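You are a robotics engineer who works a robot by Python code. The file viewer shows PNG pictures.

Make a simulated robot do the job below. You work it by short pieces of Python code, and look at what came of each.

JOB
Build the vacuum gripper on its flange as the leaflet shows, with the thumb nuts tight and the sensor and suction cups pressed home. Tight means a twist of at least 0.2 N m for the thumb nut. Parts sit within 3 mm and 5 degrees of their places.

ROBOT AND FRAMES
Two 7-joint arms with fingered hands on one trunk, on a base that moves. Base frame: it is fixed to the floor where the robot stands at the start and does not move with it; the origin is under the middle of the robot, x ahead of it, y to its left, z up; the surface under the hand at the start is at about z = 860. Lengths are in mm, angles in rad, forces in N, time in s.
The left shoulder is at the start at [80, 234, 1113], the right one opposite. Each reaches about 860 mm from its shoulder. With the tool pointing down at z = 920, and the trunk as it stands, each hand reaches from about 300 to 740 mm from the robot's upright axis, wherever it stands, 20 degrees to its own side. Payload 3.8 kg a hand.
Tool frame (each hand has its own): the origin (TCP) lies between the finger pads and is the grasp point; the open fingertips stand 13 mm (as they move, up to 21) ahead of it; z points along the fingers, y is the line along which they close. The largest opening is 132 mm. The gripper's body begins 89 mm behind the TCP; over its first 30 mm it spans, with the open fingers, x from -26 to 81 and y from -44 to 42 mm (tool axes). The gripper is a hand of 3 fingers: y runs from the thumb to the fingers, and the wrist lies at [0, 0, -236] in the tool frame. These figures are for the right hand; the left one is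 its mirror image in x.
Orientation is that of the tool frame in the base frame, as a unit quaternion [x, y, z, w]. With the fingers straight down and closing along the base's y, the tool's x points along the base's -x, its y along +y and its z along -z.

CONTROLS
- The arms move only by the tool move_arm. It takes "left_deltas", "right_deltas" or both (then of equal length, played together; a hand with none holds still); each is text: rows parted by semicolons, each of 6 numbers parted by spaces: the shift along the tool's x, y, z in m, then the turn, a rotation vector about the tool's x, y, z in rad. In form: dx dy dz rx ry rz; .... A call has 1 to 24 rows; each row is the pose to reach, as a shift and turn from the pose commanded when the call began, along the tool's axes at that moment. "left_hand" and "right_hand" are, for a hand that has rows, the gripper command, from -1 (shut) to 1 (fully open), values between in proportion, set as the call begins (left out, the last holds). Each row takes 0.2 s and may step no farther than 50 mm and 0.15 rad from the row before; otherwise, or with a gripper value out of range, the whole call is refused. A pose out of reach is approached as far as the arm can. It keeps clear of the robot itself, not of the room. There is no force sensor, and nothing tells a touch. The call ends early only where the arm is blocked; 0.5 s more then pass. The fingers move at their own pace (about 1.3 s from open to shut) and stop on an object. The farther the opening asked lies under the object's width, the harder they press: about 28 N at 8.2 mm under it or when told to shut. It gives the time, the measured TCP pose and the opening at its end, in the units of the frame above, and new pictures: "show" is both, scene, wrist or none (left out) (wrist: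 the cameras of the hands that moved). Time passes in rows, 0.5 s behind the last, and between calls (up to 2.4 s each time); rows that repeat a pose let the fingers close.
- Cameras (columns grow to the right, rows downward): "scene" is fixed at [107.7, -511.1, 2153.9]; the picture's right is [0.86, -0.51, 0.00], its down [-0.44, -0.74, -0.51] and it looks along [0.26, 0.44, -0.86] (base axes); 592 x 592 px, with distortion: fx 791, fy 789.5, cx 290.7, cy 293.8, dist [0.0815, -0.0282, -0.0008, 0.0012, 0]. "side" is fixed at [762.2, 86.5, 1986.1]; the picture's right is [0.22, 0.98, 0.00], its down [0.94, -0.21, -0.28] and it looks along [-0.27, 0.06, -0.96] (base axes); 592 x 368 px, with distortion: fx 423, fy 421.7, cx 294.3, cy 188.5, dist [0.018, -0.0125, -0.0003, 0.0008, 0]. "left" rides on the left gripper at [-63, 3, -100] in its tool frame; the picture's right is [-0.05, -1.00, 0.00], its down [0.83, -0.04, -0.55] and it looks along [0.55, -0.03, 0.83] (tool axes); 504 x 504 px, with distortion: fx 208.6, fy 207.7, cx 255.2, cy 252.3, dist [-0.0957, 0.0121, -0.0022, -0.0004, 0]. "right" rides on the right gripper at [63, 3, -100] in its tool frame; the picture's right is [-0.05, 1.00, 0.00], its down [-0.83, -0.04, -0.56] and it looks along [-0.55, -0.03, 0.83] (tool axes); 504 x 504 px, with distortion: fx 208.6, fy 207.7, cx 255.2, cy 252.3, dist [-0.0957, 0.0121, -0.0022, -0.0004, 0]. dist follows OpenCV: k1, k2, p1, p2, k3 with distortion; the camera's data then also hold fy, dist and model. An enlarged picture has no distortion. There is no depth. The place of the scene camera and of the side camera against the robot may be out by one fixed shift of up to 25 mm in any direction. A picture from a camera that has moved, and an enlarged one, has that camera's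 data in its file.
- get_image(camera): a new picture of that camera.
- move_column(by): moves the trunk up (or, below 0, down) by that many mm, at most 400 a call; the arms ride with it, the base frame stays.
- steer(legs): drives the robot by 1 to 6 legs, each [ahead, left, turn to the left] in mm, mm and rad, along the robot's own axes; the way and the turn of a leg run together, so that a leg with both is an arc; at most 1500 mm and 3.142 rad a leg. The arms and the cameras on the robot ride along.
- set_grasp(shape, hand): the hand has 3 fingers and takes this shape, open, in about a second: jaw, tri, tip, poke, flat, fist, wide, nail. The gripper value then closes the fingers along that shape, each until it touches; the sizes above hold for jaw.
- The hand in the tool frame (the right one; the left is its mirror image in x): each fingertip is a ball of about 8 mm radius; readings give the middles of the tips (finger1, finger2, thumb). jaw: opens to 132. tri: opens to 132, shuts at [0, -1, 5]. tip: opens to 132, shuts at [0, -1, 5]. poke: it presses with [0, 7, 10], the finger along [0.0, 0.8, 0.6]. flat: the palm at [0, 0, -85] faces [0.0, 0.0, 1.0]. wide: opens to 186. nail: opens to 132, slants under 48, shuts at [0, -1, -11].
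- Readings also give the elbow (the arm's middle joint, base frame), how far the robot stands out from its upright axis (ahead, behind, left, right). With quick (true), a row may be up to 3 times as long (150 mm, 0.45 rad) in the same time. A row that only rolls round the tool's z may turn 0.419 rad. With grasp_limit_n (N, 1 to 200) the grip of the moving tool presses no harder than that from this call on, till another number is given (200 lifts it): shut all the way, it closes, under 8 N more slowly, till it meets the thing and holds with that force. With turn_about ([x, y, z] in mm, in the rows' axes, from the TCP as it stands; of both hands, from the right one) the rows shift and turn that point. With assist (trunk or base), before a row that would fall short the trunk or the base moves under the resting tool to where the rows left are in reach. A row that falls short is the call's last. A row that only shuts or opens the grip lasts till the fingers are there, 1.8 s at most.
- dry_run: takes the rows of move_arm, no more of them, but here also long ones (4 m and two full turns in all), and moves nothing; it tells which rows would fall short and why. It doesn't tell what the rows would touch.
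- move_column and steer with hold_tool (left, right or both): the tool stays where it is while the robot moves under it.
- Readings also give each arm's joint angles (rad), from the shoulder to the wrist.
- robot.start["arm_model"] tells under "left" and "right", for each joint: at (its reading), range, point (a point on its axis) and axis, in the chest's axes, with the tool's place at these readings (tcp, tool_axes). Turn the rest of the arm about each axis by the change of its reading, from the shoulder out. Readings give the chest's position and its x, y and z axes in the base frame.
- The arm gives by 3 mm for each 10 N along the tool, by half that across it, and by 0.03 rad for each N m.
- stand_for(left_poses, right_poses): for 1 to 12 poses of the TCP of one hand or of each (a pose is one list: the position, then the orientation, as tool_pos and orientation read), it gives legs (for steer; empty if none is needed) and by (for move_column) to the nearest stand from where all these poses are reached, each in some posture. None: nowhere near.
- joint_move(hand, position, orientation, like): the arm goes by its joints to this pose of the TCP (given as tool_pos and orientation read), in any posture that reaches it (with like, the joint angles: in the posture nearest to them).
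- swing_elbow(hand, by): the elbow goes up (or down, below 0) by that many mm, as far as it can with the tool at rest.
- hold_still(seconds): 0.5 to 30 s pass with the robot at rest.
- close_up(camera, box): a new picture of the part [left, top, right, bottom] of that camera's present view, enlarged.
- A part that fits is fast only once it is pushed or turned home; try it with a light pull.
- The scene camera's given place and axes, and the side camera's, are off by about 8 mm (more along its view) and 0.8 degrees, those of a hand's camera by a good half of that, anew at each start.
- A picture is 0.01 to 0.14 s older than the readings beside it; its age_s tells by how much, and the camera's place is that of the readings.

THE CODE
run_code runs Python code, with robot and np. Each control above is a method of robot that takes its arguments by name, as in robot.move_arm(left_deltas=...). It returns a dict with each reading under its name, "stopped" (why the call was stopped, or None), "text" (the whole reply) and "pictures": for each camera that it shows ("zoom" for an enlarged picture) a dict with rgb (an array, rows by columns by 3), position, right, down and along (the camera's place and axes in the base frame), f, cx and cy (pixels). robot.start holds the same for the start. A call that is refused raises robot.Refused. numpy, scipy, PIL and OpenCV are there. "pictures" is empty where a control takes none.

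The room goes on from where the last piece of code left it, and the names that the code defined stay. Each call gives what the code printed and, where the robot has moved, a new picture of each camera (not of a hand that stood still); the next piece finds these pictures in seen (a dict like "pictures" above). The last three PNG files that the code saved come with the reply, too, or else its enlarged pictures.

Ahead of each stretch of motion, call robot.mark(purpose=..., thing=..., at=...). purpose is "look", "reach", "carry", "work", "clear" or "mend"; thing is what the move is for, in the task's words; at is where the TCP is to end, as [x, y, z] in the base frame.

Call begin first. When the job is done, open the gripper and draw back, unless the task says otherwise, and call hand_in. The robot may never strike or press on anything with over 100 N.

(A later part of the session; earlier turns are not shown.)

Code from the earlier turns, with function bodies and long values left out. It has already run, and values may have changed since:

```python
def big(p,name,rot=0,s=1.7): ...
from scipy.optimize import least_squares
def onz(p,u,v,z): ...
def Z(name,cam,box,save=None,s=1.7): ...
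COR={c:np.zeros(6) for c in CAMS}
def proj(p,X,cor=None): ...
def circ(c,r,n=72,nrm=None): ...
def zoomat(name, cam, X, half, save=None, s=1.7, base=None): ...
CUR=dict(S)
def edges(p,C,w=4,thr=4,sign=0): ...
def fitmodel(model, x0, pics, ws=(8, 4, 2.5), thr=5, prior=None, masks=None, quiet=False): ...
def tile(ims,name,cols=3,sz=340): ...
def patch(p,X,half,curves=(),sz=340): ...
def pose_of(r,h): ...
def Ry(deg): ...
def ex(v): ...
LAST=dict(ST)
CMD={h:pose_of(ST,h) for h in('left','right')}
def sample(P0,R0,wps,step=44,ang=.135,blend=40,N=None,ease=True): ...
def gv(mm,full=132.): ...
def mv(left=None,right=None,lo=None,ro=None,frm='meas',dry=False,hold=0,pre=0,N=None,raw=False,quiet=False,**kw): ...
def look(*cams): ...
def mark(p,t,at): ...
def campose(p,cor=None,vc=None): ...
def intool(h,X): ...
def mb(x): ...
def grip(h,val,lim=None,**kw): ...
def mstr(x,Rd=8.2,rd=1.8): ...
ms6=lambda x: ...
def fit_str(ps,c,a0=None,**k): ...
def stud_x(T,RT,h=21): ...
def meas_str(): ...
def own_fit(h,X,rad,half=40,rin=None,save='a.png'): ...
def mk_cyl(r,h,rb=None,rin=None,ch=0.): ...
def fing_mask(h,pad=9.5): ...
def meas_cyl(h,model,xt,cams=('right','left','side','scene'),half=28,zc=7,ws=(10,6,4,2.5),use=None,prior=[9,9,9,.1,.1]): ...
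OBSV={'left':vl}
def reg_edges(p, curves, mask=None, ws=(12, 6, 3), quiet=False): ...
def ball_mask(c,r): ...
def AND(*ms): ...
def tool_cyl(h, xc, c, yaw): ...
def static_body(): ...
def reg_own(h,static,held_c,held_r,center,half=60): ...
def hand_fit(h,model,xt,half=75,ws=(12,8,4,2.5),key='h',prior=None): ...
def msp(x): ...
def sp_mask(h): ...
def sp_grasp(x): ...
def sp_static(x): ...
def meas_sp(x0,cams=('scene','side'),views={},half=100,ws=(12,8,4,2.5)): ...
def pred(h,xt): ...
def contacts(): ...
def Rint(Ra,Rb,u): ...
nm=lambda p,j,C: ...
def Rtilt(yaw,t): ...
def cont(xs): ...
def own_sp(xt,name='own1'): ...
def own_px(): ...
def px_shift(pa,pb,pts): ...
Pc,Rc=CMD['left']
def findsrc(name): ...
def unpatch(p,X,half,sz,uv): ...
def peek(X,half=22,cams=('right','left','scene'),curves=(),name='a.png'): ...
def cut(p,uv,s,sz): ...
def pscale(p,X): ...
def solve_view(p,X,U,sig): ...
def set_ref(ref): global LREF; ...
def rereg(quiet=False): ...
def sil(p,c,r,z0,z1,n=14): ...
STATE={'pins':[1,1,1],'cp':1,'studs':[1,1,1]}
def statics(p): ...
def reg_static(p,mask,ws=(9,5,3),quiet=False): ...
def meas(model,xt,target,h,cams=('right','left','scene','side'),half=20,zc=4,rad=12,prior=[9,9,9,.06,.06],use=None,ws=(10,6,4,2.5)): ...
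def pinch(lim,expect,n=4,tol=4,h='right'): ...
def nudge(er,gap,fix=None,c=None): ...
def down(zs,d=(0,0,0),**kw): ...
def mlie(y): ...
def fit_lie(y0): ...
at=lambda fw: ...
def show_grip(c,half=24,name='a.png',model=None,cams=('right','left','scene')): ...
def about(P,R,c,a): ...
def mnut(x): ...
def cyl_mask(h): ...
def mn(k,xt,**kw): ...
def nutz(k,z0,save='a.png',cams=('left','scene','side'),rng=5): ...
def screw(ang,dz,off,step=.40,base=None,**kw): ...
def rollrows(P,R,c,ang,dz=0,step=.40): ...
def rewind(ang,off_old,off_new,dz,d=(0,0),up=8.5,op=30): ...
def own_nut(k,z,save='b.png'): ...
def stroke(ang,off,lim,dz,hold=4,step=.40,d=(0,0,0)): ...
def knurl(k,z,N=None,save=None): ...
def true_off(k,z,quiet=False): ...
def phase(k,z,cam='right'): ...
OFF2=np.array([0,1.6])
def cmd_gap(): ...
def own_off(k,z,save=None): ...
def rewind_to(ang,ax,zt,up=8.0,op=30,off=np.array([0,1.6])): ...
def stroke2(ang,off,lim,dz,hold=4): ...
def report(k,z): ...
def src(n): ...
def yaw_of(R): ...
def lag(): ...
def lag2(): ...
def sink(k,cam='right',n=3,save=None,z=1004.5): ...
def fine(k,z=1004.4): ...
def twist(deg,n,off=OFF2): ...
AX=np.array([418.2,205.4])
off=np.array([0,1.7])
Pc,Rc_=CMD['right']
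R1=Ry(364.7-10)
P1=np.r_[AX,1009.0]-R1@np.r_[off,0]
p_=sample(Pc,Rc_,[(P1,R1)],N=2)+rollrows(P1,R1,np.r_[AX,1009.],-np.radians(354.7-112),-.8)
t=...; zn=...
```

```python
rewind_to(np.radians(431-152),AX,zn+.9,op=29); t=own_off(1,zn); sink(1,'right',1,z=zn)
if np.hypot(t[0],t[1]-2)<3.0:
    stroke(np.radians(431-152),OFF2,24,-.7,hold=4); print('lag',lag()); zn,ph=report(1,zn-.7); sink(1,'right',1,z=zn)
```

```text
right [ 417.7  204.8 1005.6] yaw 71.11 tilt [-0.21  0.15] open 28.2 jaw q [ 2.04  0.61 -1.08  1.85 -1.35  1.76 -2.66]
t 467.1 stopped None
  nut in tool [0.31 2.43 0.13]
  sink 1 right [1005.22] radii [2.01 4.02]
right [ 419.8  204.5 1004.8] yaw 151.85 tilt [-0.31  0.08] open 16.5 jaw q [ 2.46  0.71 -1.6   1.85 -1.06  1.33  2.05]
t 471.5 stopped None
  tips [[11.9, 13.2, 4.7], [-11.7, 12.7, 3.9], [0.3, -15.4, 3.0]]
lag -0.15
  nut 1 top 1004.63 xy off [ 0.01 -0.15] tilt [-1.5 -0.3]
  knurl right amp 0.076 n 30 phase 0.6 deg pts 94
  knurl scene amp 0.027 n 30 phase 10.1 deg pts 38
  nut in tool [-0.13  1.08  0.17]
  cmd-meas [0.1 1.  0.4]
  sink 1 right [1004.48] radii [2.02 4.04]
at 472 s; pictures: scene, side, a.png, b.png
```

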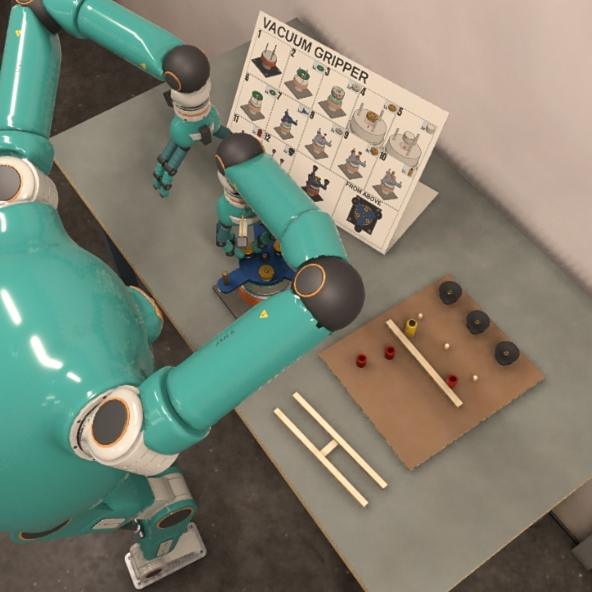

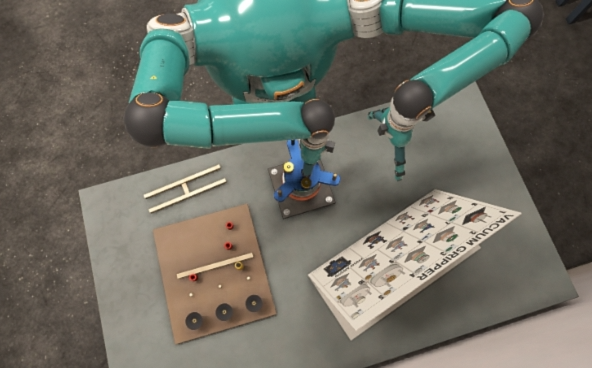

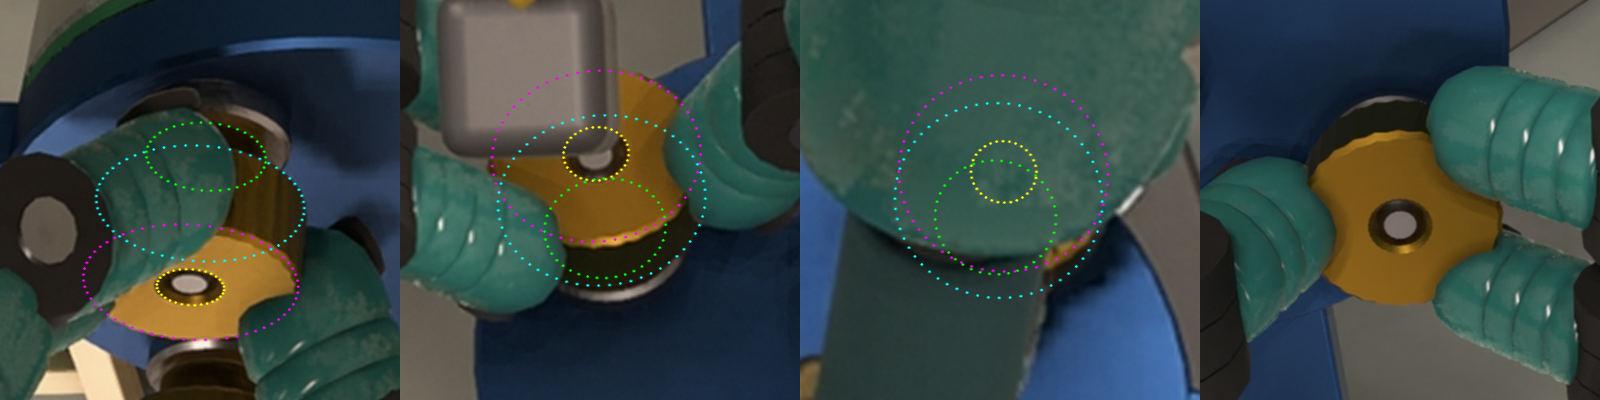

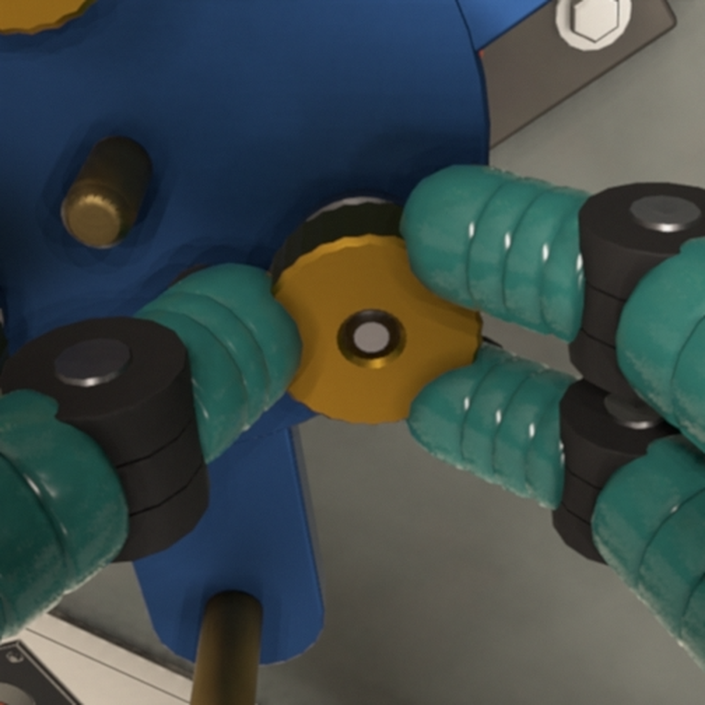

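```python
rewind_to(np.radians(385-152),AX,1004.5+.7,op=29); t=own_off(1,zn); sink(1,'right',1,z=zn)
if np.hypot(t[0],t[1]-2)<3.0:
    stroke(np.radians(125),OFF2,27,-.3,hold=5,step=.3); print('lag',lag(),cmd_gap().round(1)); q1=fine(1); sink(1,'left',1); big(q1,'a.png',0,1)
```

```text
right [ 417.5  205.3 1004.8] yaw 25.32 tilt [-0.04  0.16] open 28.1 jaw q [ 2.07  0.63 -1.12  1.85 -1.34  1.72 -1.87]
t 475.8 stopped None
  nut in tool [1.92 2.03 0.17]
  sink 1 right [1004.47] radii [1.99 3.98]
right [ 418.2  206.4 1003.7] yaw 260.48 tilt [-0.14 -0.33] open 17.4 jaw q [ 2.22  0.67 -1.33  1.84 -1.23  1.55  0.26]
t 479.5 stopped None
  tips [[11.9, 13.9, 4.1], [-12.0, 15.9, 5.1], [0.0, -16.7, 2.1]]
lag 0.48 [0.6 1.3 1. ]
  sink 1 right [1004.22] radii [2.03 4.02]
  knurl right amp 0.093 n 30 phase 2.4 deg pts 170
  knurl scene amp 0.066 n 30 phase 10.9 deg pts 81
  sink 1 left [1004.69] radii [1.81 3.27]
at 480 s; pictures: scene, right, side, a.png
```

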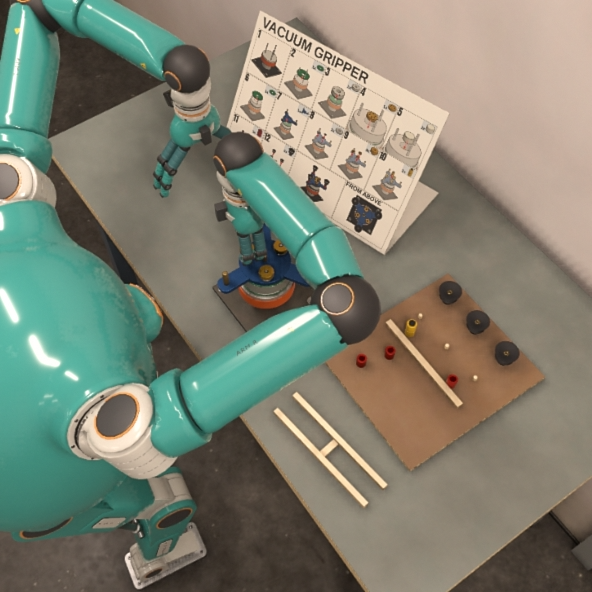

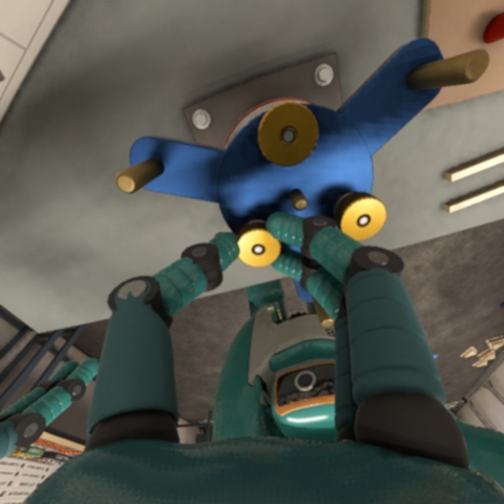

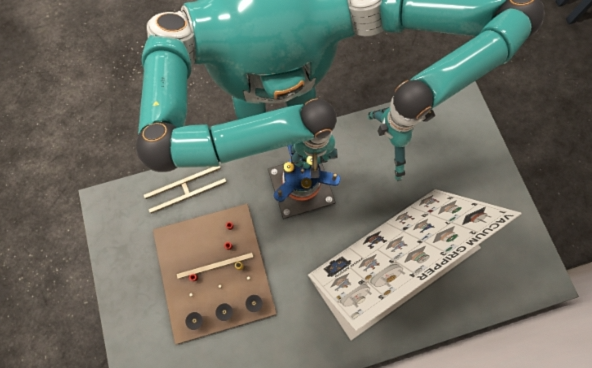

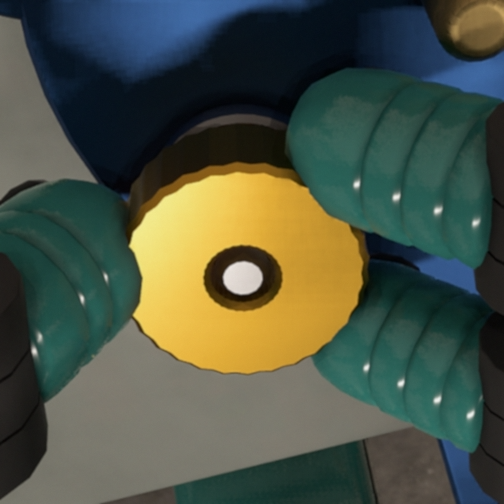

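```python
def twist(deg,n,off=OFF2,**kw):
    Pc,Rc_=CMD['right']; c=Pc+Rc_@np.r_[off,0]
    mv(right=[about(Pc,Rc_,c,-np.radians(deg)*(i+1)/n) for i in range(n)],frm='cmd',raw=True,**kw); print('  tips',LAST['right_fingertips'],'lag',lag(),'gap',cmd_gap().round(1))
twist(58,4,grasp_limit_n=200); q1=fine(1); sink(1,'left',1); big(q1,'a.png',0,1)
```

```text
right [ 421.1  205.9 1003.5] yaw 202.27 tilt [-0.35 -0.32] open 17.3 jaw q [ 2.3   0.69 -1.44  1.84 -1.17  1.46  1.23]
t 480.7 stopped None
  tips [[11.9, 13.9, 4.1], [-12.0, 15.9, 5.1], [0.0, -16.7, 2.1]] lag 0.27 gap [-1.   0.7  1.2]
  sink 1 right [1004.14] radii [2.01 4.  ]
  knurl right amp 0.092 n 30 phase 9.3 deg pts 155
  knurl scene amp 0.068 n 30 phase 9.4 deg pts 71
  sink 1 left [1004.17] radii [2.   4.01]
at 481 s; pictures: scene, right, side, a.png
```

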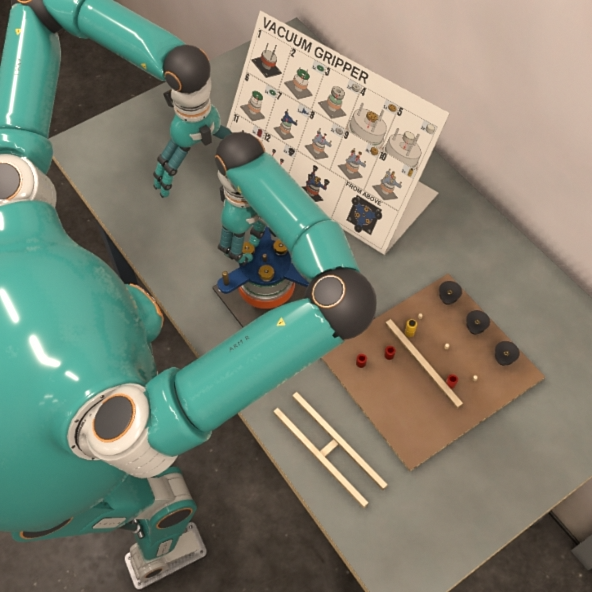

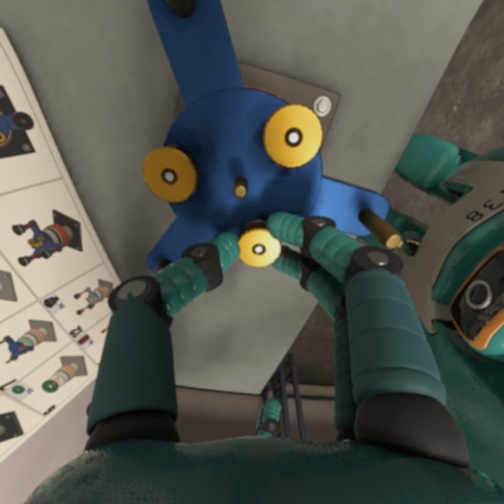

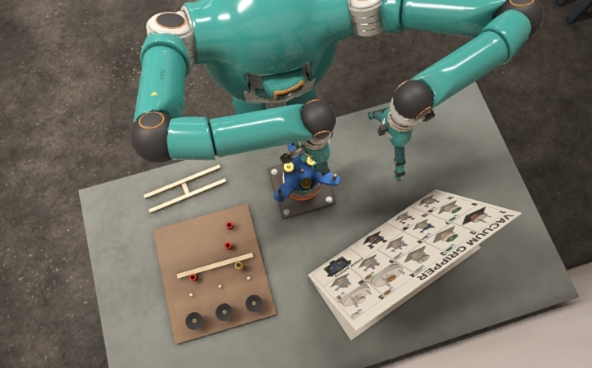

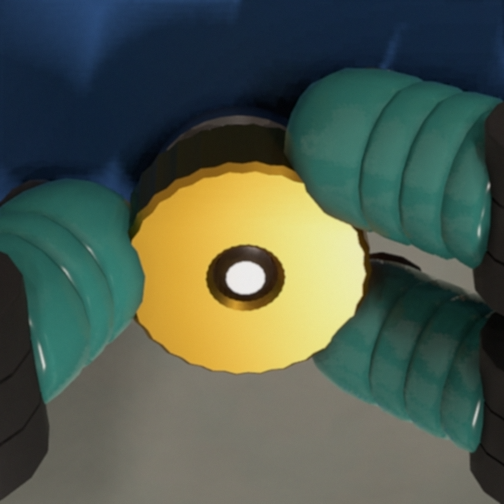

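```python
twist(40,3); q1=fine(1); sink(1,'left',1); big(q1,'a.png',0,1)
```

```text
right [ 418.5  199.9 1003.4] yaw 162.18 tilt [-0.35 -0.11] open 16.4 jaw q [ 2.4   0.71 -1.55  1.86 -1.1   1.37  1.89]
t 481.7 stopped None
  tips [[11.6, 7.8, 3.1], [-12.1, 17.6, 6.5], [-0.5, -16.0, 3.6]] lag 0.18 gap [1.1 5.8 2. ]
  sink 1 right [1004.12] radii [2. 4.]
  knurl right amp 0.101 n 30 phase 6.4 deg pts 144
  knurl scene amp 0.064 n 30 phase 7.2 deg pts 49
  sink 1 left [1004.13] radii [2.01 4.01]
at 482 s; pictures: scene, right, side, a.png
```

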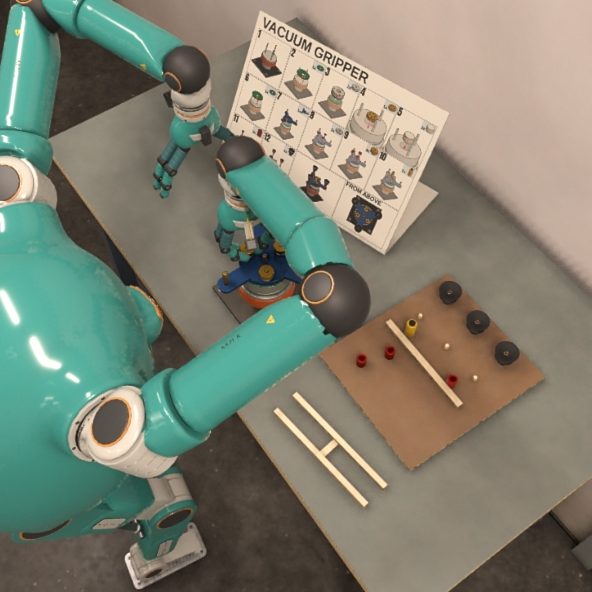

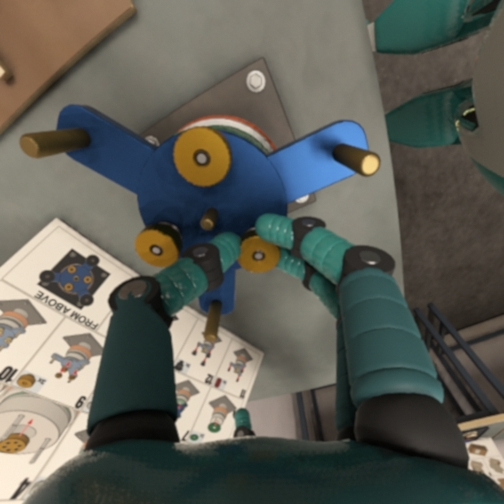

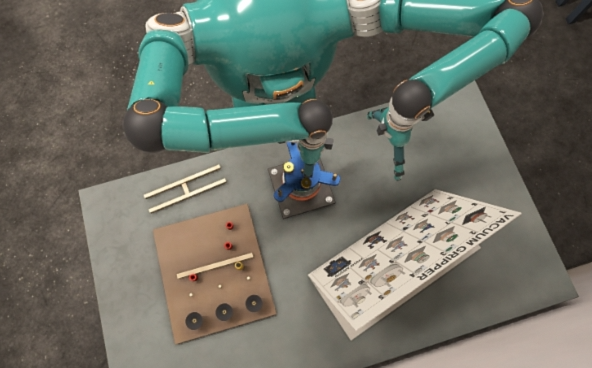

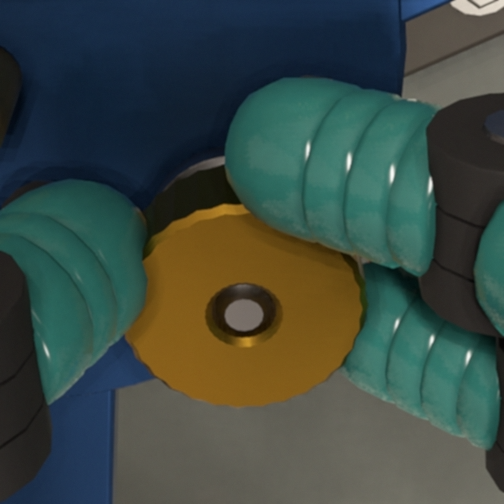

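```python
look()
p=Z('lf1','scene',[355,140,425,210]); p2=Z('lf2','scene',[215,110,300,195]); p3=Z('lf3','scene',[290,160,390,260])
p4=zoomat('s1','scene',[621.7,-23.9,890],30); p5=zoomat('s2','side',[621.7,-23.9,890],30); p6=zoomat('s3','left',[621.7,-23.9,890],30)
tile([p['rgb'],p2['rgb'],p3['rgb'],patch(p4,[621.7,-23.9,890],28,[],500),patch(p5,[621.7,-23.9,890],28,[],500),patch(p6,[621.7,-23.9,890],28,[],500)],'a.png',3,500)
big(CUR['left'],'b.png',0,1.6)
```

```text
at 482 s; pictures: a.png, b.png
```

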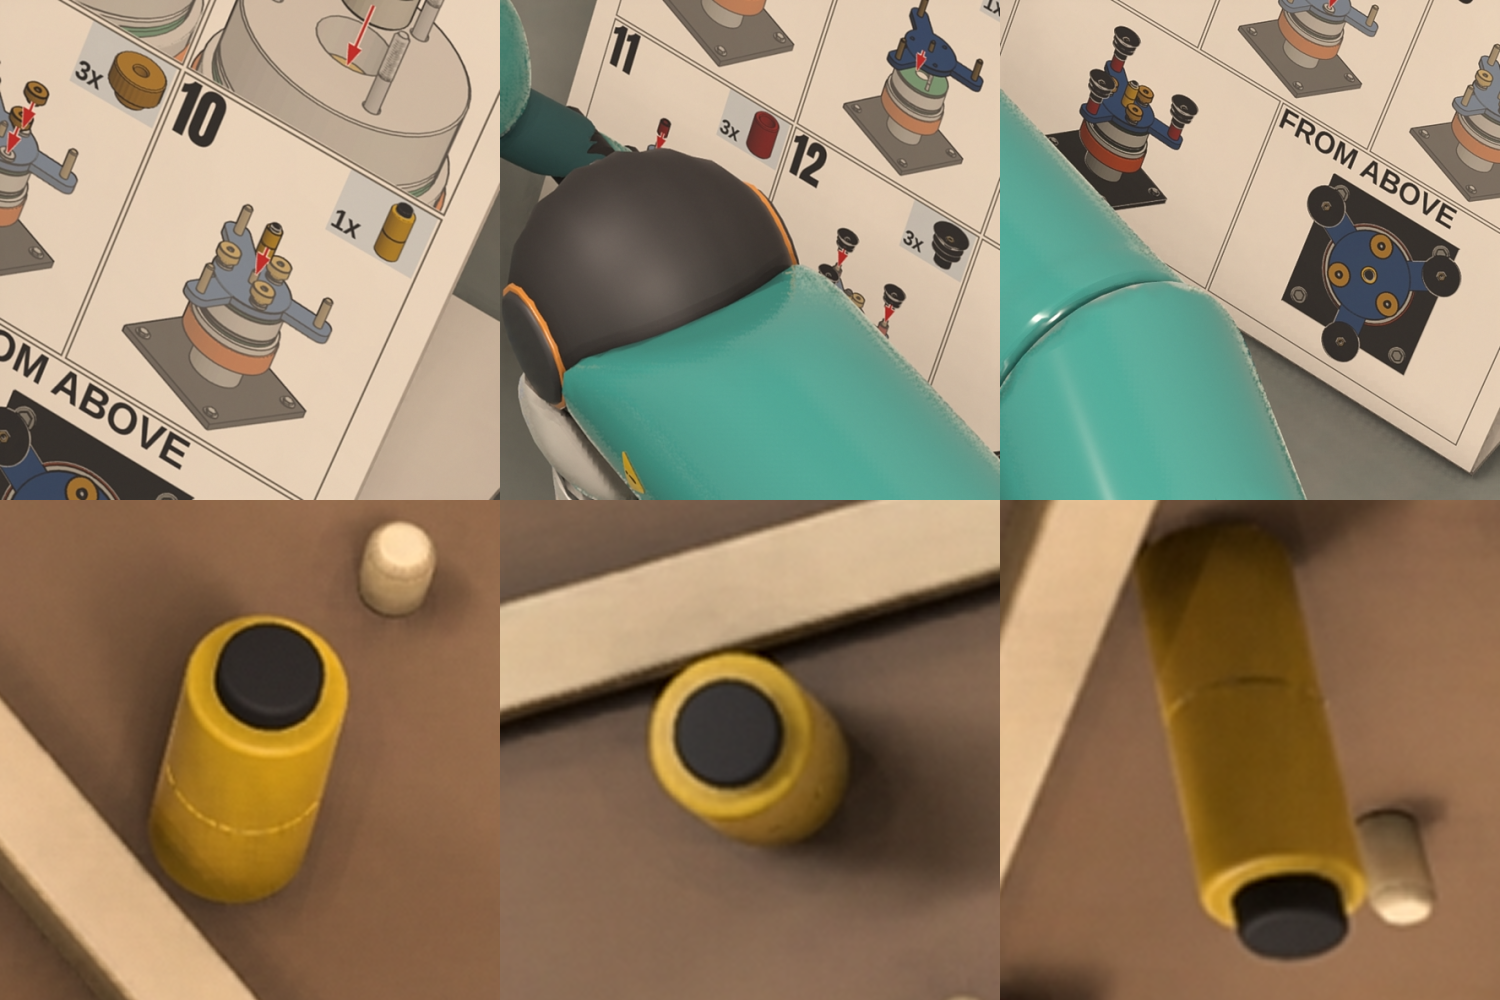

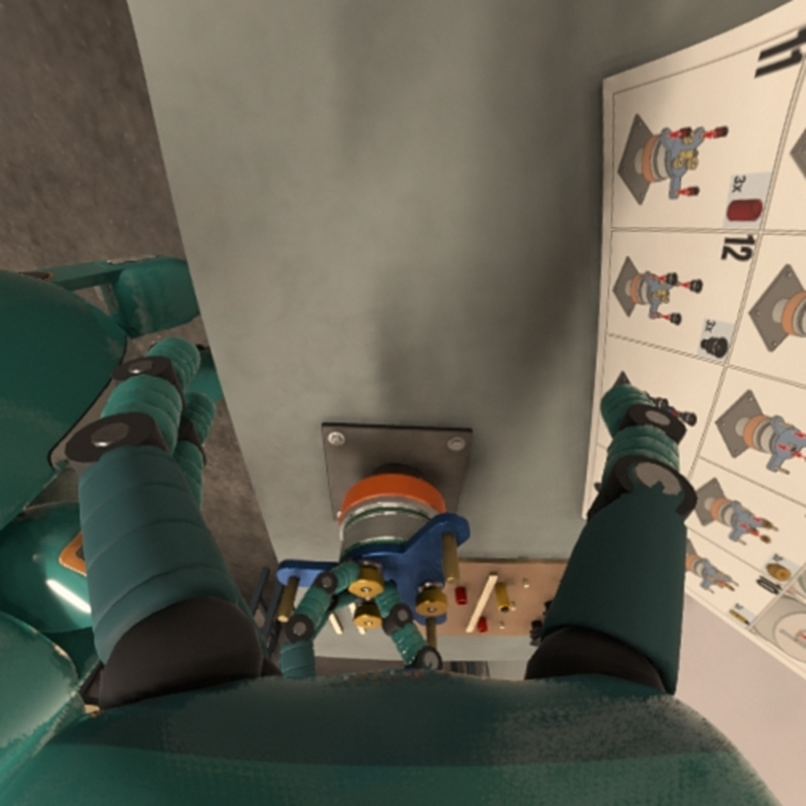

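```python
src('meas_cyl'); src('cyl_mask'); src('far_mask'); src('statics'); src('reg_static')
rereg(); p6['view']=OBSV['left']
def ms0(y): # x,y,zcap,rcap,zsh,r,zb
    return [circ([y[0],y[1],y[2]-.3],y[3],40),circ([y[0],y[1],y[4]-.5],y[5],60),circ([y[0],y[1],y[6]+.3],y[5],60)]
def msk(p,j,C):
    o,_=campose(p); d=((o-C)[:,:2]*(C-C.mean(0))[:,:2]).sum(1)
    return d>0 if j==2 else d<0
y=fitmodel(ms0,[621.7,-23.9,907.8,5.5,904,9,870],[p4,p5,p6],ws=(12,8,4,2.5),masks=msk,prior=[5,5,5,1,5,1,2]); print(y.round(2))
tile([patch(q,[621.7,-23.9,890],28,ms0(y),500) for q in(p4,p5,p6)],'a.png',3,500)
```

```text
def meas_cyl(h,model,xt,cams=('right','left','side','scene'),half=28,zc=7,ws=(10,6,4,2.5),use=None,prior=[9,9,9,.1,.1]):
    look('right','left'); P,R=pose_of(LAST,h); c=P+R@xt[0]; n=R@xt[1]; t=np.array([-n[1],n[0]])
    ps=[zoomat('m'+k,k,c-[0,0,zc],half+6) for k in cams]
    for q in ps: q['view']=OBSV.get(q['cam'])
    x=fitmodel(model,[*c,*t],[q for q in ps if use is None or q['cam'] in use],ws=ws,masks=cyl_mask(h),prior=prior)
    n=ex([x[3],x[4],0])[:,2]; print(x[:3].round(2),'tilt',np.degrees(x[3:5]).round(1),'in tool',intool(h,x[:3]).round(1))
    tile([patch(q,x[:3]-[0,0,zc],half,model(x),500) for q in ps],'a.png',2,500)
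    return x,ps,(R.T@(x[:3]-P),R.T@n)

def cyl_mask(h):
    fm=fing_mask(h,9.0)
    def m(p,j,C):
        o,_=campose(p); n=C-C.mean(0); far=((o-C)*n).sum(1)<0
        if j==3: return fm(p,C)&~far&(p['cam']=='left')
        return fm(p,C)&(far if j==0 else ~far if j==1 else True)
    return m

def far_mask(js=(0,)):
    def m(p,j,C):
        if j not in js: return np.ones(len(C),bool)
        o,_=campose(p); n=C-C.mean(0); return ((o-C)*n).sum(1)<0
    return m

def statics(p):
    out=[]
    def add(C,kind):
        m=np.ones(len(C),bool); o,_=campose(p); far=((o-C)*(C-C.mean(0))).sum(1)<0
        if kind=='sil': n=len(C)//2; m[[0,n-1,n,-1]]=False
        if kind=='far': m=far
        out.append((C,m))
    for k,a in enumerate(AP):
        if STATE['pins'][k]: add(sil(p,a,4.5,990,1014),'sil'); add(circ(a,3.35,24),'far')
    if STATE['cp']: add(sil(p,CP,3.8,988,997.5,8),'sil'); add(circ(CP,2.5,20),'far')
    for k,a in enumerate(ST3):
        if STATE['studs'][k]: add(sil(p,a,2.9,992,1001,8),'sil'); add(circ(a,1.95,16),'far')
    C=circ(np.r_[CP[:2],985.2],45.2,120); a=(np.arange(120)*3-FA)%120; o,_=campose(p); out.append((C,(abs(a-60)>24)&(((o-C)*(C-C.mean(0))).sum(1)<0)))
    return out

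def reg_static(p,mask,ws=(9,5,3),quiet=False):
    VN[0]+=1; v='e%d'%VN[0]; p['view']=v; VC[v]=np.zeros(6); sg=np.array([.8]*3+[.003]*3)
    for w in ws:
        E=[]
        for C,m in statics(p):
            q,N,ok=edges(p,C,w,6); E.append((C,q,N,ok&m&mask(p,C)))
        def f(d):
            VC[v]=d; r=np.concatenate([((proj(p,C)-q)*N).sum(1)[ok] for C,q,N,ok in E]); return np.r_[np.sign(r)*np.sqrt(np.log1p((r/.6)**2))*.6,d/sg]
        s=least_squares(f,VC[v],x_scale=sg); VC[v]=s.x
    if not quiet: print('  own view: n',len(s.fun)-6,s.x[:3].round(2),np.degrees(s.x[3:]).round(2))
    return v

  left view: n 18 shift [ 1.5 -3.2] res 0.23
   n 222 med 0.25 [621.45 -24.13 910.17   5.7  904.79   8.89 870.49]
at 482 s; pictures: a.png
```

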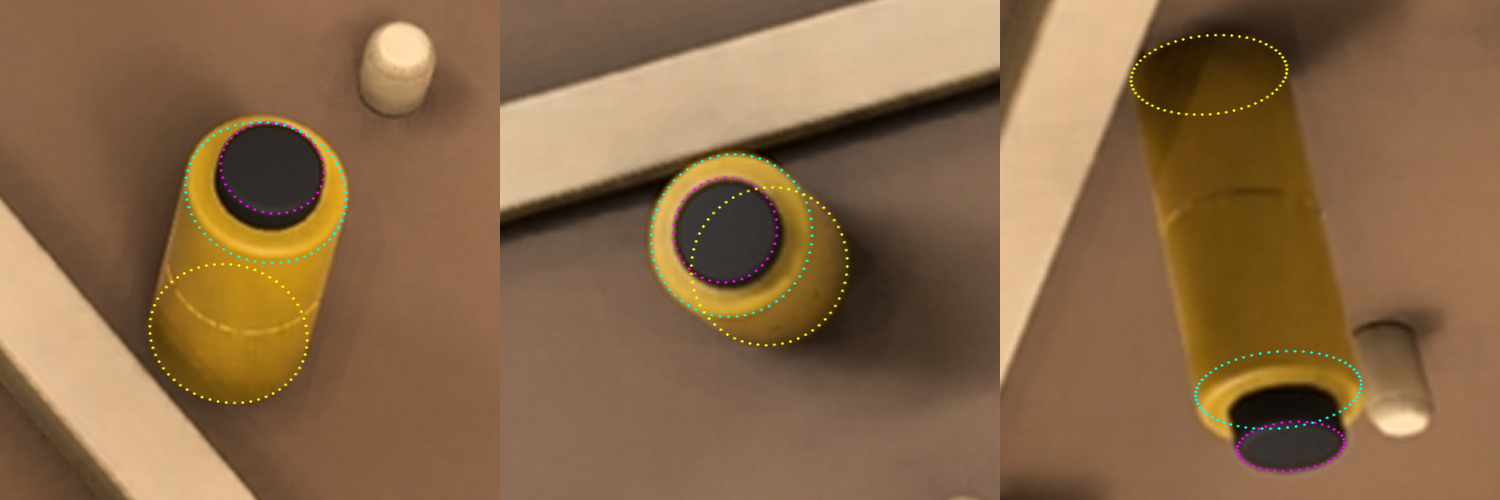

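```python
src('edges'); src('sil'); src('fing_mask'); src('ball_mask'); src('patch'); src('draw')
SENS=dict(rings=[(-.35,5.75,'far'),(-4.9,8.8,'far'),(-39.6,8.9,'near')],sils=[(-38,-8,9.0)],h=40.,rad=9.)
def part_curves(M,p,x):
    R=ex([x[3],x[4],0]); o,_=campose(p); ol=R.T@(o-x[:3]); out=[]
    for z,r,side in M['rings']:
        C=circ([0,0,z],r,48); d=((ol-C)[:,:2]*C[:,:2]).sum(1); far=((ol-C)*(C-[0,0,z])).sum(1)<0
        out.append((C@R.T+x[:3],far if side=='far' else ~far if side=='near' else np.ones(48,bool)))
    for z0,z1,r in M['sils']:
        D=np.linalg.norm(ol[:2]); a=np.arctan2(ol[1],ol[0]); b=np.arccos(min(1,r/D)); zs=np.linspace(z0,z1,16)
        C=np.r_[np.c_[np.tile([r*np.cos(a+b),r*np.sin(a+b)],(16,1)),zs],np.c_[np.tile([r*np.cos(a-b),r*np.sin(a-b)],(16,1)),zs[::-1]]]
        m=np.ones(32,bool); m[[0,15,16,31]]=False; out.append((C@R.T+x[:3],m))
    return out
def fit_part(M,x0,ps,ws=(9,5,3,2.5),prior=(9,9,9,.06,.06),mask=None,thr=5):
    x=np.array(x0,float)
    for w in ws:
        E=[]
        for p in ps:
            e=[]
            for C,m in part_curves(M,p,x):
                q,N,ok=edges(p,C,w,thr); e.append((q,N,ok&m&(mask(p,C) if mask else True)))
            E.append(e)
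        def f(y):
            r=[((proj(p,C)-q)*N).sum(1)[ok] for p,e in zip(ps,E) for (C,m),(q,N,ok) in zip(part_curves(M,p,y),e)]
            return np.concatenate(r+[(y-np.array(x0))/np.array(prior)])
        s=least_squares(f,x,loss='cauchy',f_scale=.5); x=s.x
    print('   n',[int(sum(ok.sum() for q,N,ok in e)) for e in E],'med',np.median(abs(s.fun)).round(2),x[:3].round(2),'tilt',np.degrees(x[3:]).round(1))
    return x
def show_part(M,x,ps,half,extra=(),mask=None,sz=480):
    c=x[:3]-[0,0,M['h']/2]
    return [patch(q,c,half,[C[m&(mask(q,C) if mask else True)] for C,m in part_curves(M,q,x) if (m&(mask(q,C) if mask else True)).any()]+list(extra),sz) for q in ps]
xs=fit_part(SENS,[621.45,-24.13,910,0,0],[p4,p5,p6]); tile(show_part(SENS,xs,[p4,p5,p6],28),'a.png',3,480)
```

```text
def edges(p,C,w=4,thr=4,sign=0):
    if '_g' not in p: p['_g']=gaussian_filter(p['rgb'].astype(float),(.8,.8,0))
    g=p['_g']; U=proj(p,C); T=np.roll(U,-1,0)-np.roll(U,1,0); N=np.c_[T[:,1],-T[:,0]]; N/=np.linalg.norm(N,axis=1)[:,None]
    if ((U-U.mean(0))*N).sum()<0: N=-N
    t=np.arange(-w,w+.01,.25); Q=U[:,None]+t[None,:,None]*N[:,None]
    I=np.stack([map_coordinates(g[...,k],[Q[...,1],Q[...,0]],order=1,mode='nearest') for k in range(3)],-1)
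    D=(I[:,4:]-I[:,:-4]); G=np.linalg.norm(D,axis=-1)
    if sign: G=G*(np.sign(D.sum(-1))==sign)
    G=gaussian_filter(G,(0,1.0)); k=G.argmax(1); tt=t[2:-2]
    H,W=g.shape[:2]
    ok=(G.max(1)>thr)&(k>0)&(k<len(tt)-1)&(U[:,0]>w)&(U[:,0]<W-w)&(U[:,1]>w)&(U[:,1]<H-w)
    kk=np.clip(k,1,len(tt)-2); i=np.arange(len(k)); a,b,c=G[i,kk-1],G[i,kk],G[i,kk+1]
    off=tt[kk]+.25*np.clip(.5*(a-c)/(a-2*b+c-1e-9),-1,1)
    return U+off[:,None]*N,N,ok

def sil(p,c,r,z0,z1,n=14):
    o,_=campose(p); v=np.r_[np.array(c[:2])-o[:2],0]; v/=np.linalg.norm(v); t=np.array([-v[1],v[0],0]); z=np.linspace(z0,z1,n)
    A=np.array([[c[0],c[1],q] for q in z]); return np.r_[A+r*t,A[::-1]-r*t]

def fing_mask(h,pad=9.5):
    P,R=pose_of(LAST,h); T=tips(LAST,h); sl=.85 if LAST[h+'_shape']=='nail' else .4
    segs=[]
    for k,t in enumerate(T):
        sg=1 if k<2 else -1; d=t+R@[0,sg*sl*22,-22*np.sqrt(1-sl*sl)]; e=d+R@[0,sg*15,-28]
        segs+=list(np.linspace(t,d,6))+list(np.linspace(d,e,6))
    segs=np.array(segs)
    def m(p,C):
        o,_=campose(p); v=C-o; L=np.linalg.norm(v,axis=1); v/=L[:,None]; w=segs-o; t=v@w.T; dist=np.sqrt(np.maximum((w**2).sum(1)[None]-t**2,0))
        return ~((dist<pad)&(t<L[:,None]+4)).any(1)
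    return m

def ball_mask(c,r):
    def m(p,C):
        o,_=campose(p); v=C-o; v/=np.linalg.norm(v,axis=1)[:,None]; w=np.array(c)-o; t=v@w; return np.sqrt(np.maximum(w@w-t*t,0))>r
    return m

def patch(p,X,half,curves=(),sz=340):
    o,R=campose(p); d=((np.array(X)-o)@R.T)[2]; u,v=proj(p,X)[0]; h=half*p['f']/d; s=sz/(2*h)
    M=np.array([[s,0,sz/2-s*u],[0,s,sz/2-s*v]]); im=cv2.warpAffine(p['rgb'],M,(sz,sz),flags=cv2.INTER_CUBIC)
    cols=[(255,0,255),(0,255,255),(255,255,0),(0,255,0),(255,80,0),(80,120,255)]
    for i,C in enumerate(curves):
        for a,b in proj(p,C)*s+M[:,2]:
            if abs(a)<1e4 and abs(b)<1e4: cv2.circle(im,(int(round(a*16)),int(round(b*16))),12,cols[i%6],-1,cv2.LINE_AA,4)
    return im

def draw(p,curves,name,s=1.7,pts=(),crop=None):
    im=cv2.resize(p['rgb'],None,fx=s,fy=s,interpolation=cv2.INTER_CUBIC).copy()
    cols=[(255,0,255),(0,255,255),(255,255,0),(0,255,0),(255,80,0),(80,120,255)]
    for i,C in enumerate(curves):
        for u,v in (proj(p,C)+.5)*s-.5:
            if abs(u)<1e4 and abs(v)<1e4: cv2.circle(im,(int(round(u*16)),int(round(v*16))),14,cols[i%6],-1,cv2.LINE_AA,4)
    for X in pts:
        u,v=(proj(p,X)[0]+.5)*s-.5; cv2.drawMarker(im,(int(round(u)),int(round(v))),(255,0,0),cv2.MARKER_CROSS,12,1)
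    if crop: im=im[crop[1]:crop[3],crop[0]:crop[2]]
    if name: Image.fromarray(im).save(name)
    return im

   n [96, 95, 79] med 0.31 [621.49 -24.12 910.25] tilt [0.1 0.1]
at 482 s; pictures: a.png
```

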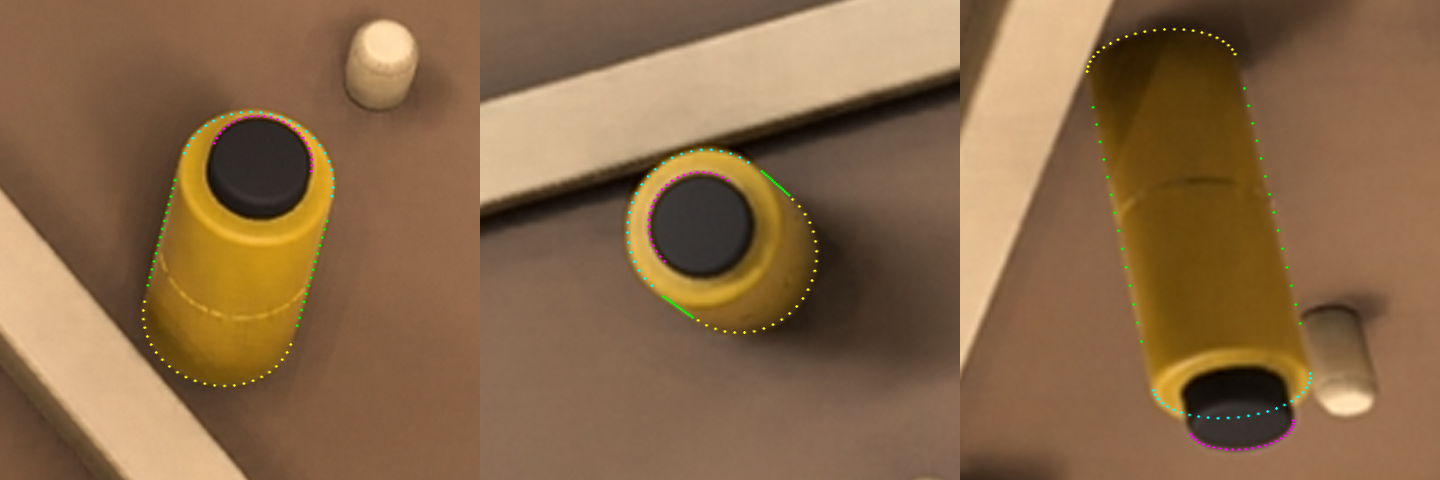

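```python
S0=np.array([621.5,-24.1,910.2]); RS=Ry(246); OS=np.array([0,2.8,0]); HS=S0+[0,0,12]-RS@OS
Pc,Rc_=CMD['right']
mark('reach','sensor',HS)
p_=[(Pc,Rc_),(Pc,Rc_),(Pc+[0,0,4],Rc_),(Pc+[0,0,16],Rc_)]
p_+=sample(Pc+[0,0,16],Rc_,[(np.r_[Pc[:2],1050],Rc_),(np.array([520,90,1050.]),Ry(205)),(HS+[-6,8,50],Ry(242)),(HS+[0,0,8],RS)],step=38,ang=.135,blend=25,ease=False)+[(HS,RS)]
print(len(p_)); print(np.array([np.r_[p[0],yaw_of(p[1])] for p in p_]).round(0))
mv(right=p_,frm='cmd',raw=True,ro=gv(27))
def own_part(M,X,half=40,save='a.png',cams=('right',),fixz=True):
    OBSV['right']=None; look('right'); ps=[zoomat('op'+c,c,np.array(X)-[0,0,M['h']/2],half) for c in cams]
    fm=fing_mask('right',9.5)
    x=fit_part(M,np.r_[X,0,0],ps,ws=(22,12,6,3,2.5),prior=(20,20,.05 if fixz else 9,.003,.003),mask=fm); t=intool('right',x[:3]); print('   in tool',t.round(2))
    if save: tile(show_part(M,x,ps,half*.85,mask=fm,sz=560),save,len(ps),560)
    return x,t
x,t=own_part(SENS,S0)
```

```text
18
[[ 420.  205. 1005.  162.]
 [ 420.  205. 1005.  162.]
 [ 420.  205. 1009.  162.]
 [ 420.  205. 1021.  162.]
 [ 427.  196. 1048.  163.]
 [ 439.  182. 1050.  170.]
 [ 457.  163. 1050.  178.]
 [ 474.  143. 1050.  185.]
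 [ 491.  123. 1050.  193.]
 [ 508.  103. 1050.  200.]
 [ 526.   83. 1044.  207.]
 [ 546.   62. 1029.  215.]
 [ 565.   42. 1014.  222.]
 [ 584.   21.  998.  230.]
 [ 604.    0.  983.  237.]
 [ 616.  -13.  965.  243.]
 [ 623.  -22.  930.  246.]
 [ 623.  -22.  922.  246.]]
right [623.6 -21.  921.3] yaw 246.35 tilt [-0.45  0.09] open 27.8 jaw q [ 1.94  1.01 -1.45  1.4  -1.38  1.5  -0.36]
t 486.4 stopped None
   n [96] med 0.25 [622.82 -24.57 910.2 ] tilt [0.2 0.5]
   in tool [ 0.81  3.57 11.1 ]
at 486 s; pictures: scene, right, side, a.png
```

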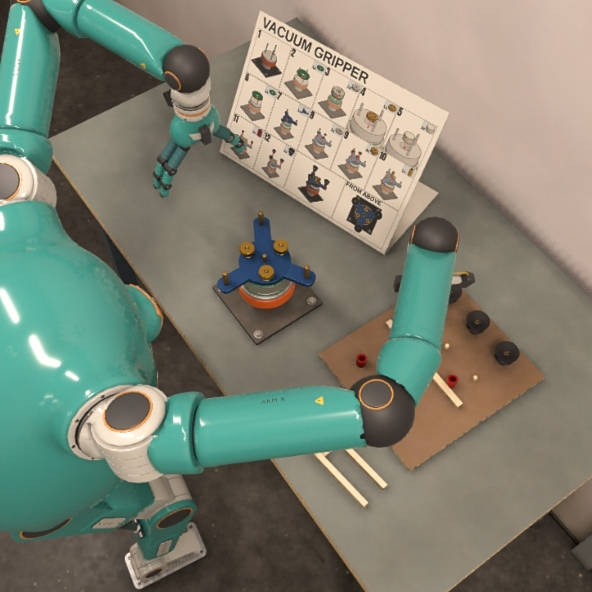

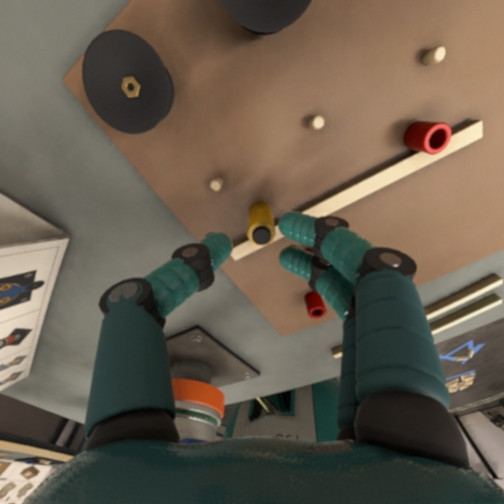

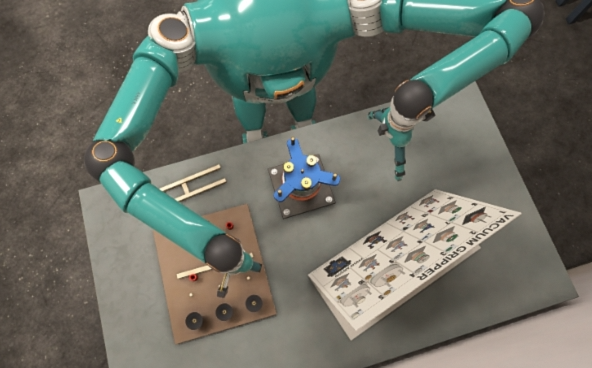

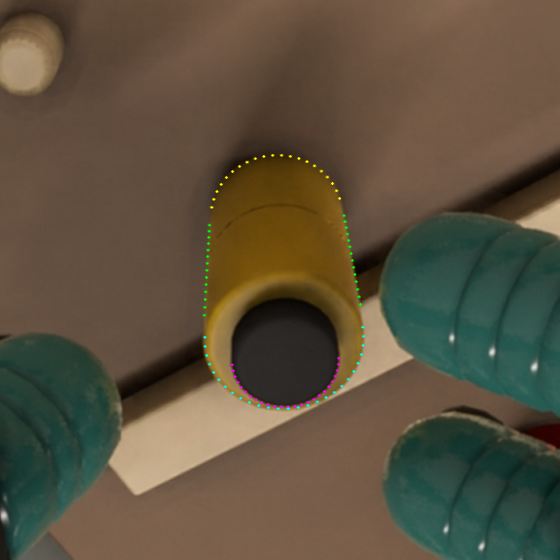

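```python
r=robot.get_image(camera='right'); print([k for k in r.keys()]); src('campose'); src('pose_of'); src('upd'); src('Z')
p=r['pictures']['right']; P_,R_=pose_of(LAST,'right')
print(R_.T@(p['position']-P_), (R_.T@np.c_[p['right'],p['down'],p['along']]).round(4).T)
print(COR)
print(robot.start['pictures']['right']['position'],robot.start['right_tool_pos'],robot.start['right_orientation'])
```

```text
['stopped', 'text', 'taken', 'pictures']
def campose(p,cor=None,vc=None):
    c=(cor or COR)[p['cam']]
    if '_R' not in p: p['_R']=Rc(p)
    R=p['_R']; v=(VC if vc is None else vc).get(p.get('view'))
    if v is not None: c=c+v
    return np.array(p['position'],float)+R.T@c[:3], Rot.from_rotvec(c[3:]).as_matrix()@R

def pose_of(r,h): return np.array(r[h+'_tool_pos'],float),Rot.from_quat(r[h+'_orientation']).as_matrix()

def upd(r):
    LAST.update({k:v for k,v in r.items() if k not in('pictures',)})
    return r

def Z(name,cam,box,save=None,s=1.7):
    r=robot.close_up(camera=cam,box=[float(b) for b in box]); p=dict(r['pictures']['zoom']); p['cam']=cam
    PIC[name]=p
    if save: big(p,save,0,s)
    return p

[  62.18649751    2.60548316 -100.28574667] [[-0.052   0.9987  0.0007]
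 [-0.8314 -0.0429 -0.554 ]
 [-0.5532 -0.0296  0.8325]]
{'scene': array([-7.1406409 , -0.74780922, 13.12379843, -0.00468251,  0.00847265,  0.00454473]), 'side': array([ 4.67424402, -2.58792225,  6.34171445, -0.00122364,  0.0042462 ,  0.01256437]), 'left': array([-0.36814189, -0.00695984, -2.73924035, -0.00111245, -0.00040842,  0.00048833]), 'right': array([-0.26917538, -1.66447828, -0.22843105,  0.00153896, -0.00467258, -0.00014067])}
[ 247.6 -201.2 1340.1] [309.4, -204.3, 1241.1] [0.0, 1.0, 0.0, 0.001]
at 486 s; pictures: none, as the robot has not moved
```

```python
MP=np.array([62.6,3.0,-99.8]); MR=np.array([[-.052,.9986,0.],[-.8305,-.0432,-.5553],[-.5545,-.0289,.8317]]); u_,s_,v_=np.linalg.svd(MR); MR=u_@v_
def tool_from(p):
    Rp=Rc(p); R=Rp.T@MR; return np.array(p['position'],float)-R@MP,R
def inhand(p,X): P,R=tool_from(p); return R.T@(np.array(X)-P)
look('right'); p=dict(CUR['right']); P,R=tool_from(p); print(P.round(1),LAST['right_tool_pos'],np.degrees(R[:2,2]).round(2))
for uv,zt in(((258.3,244.5),0),((258,247),.3),((256,250),-2)):
    X=onz(p,uv[0],uv[1],P[2]-zt); print(uv,inhand(p,X).round(2))
def own_part(M,X,half=40,save='a.png',sz=.05):
    OBSV['right']=None; look('right'); ps=[zoomat('op','right',np.array(X)-[0,0,M['h']/2],half)]
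    fm=fing_mask('right',9.5)
    x=fit_part(M,np.r_[X,0,0],ps,ws=(22,12,6,3,2.5),prior=(20,20,sz,.004,.004),mask=fm); t=inhand(CUR['right'],x[:3]); print('   in hand',t.round(2))
    if save: tile(show_part(M,x,ps,half*.85,mask=fm,sz=560),save,1,560)
    return x,t
x,t=own_part(SENS,S0); x,t=own_part(SENS,S0,sz=3)
```

```text
[623.6 -20.5 921.7] [623.6, -21.0, 921.3] [-0.35  0.09]
(258.3, 244.5) [ 2.99  1.9  -0.02]
(258, 247) [1.15 1.66 0.29]
(256, 250) [ 0.68  0.49 -2.  ]
   n [96] med 0.27 [622.82 -24.57 910.2 ] tilt [0.2 0.5]
   in hand [ 1.05  4.04 11.49]
   n [97] med 0.29 [622.92 -24.6  910.36] tilt [0.3 0.6]
   in hand [ 1.15  4.03 11.33]
at 486 s; pictures: a.png
```

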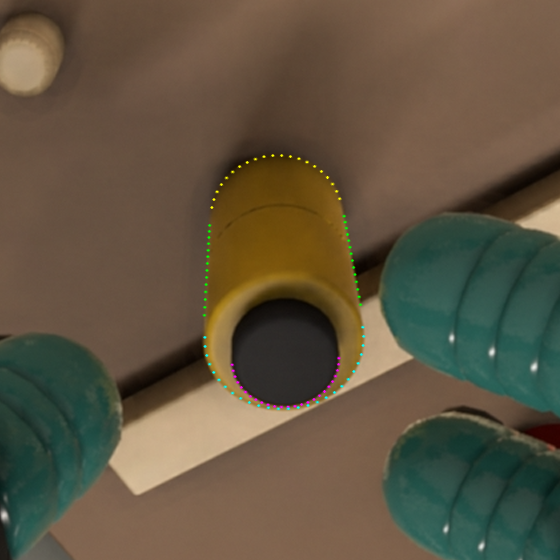

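```python
Pc,Rc_=CMD['right']; G_=Pc+Rc_@np.array([0,1.0,0])+[0,0,-18.3]
mark('reach','sensor',G_)
mv(right=[(np.r_[G_[:2],G_[2]+11],Rc_),(np.r_[G_[:2],G_[2]+4],Rc_),(G_,Rc_)],frm='cmd',raw=True)
x,t=own_part(SENS,x[:3],sz=2)
```

```text
right [622.  -21.5 901.6] yaw 246.23 tilt [-0.34  0.07] open 27.8 jaw q [ 1.92  1.01 -1.46  1.4  -1.4   1.46 -0.35]
t 487.3 stopped None
   n [97] med 0.35 [621.85 -24.18 910.7 ] tilt [0.  0.4]
   in hand [ 0.82  3.15 -7.02]
at 487 s; pictures: scene, right, side, a.png
```

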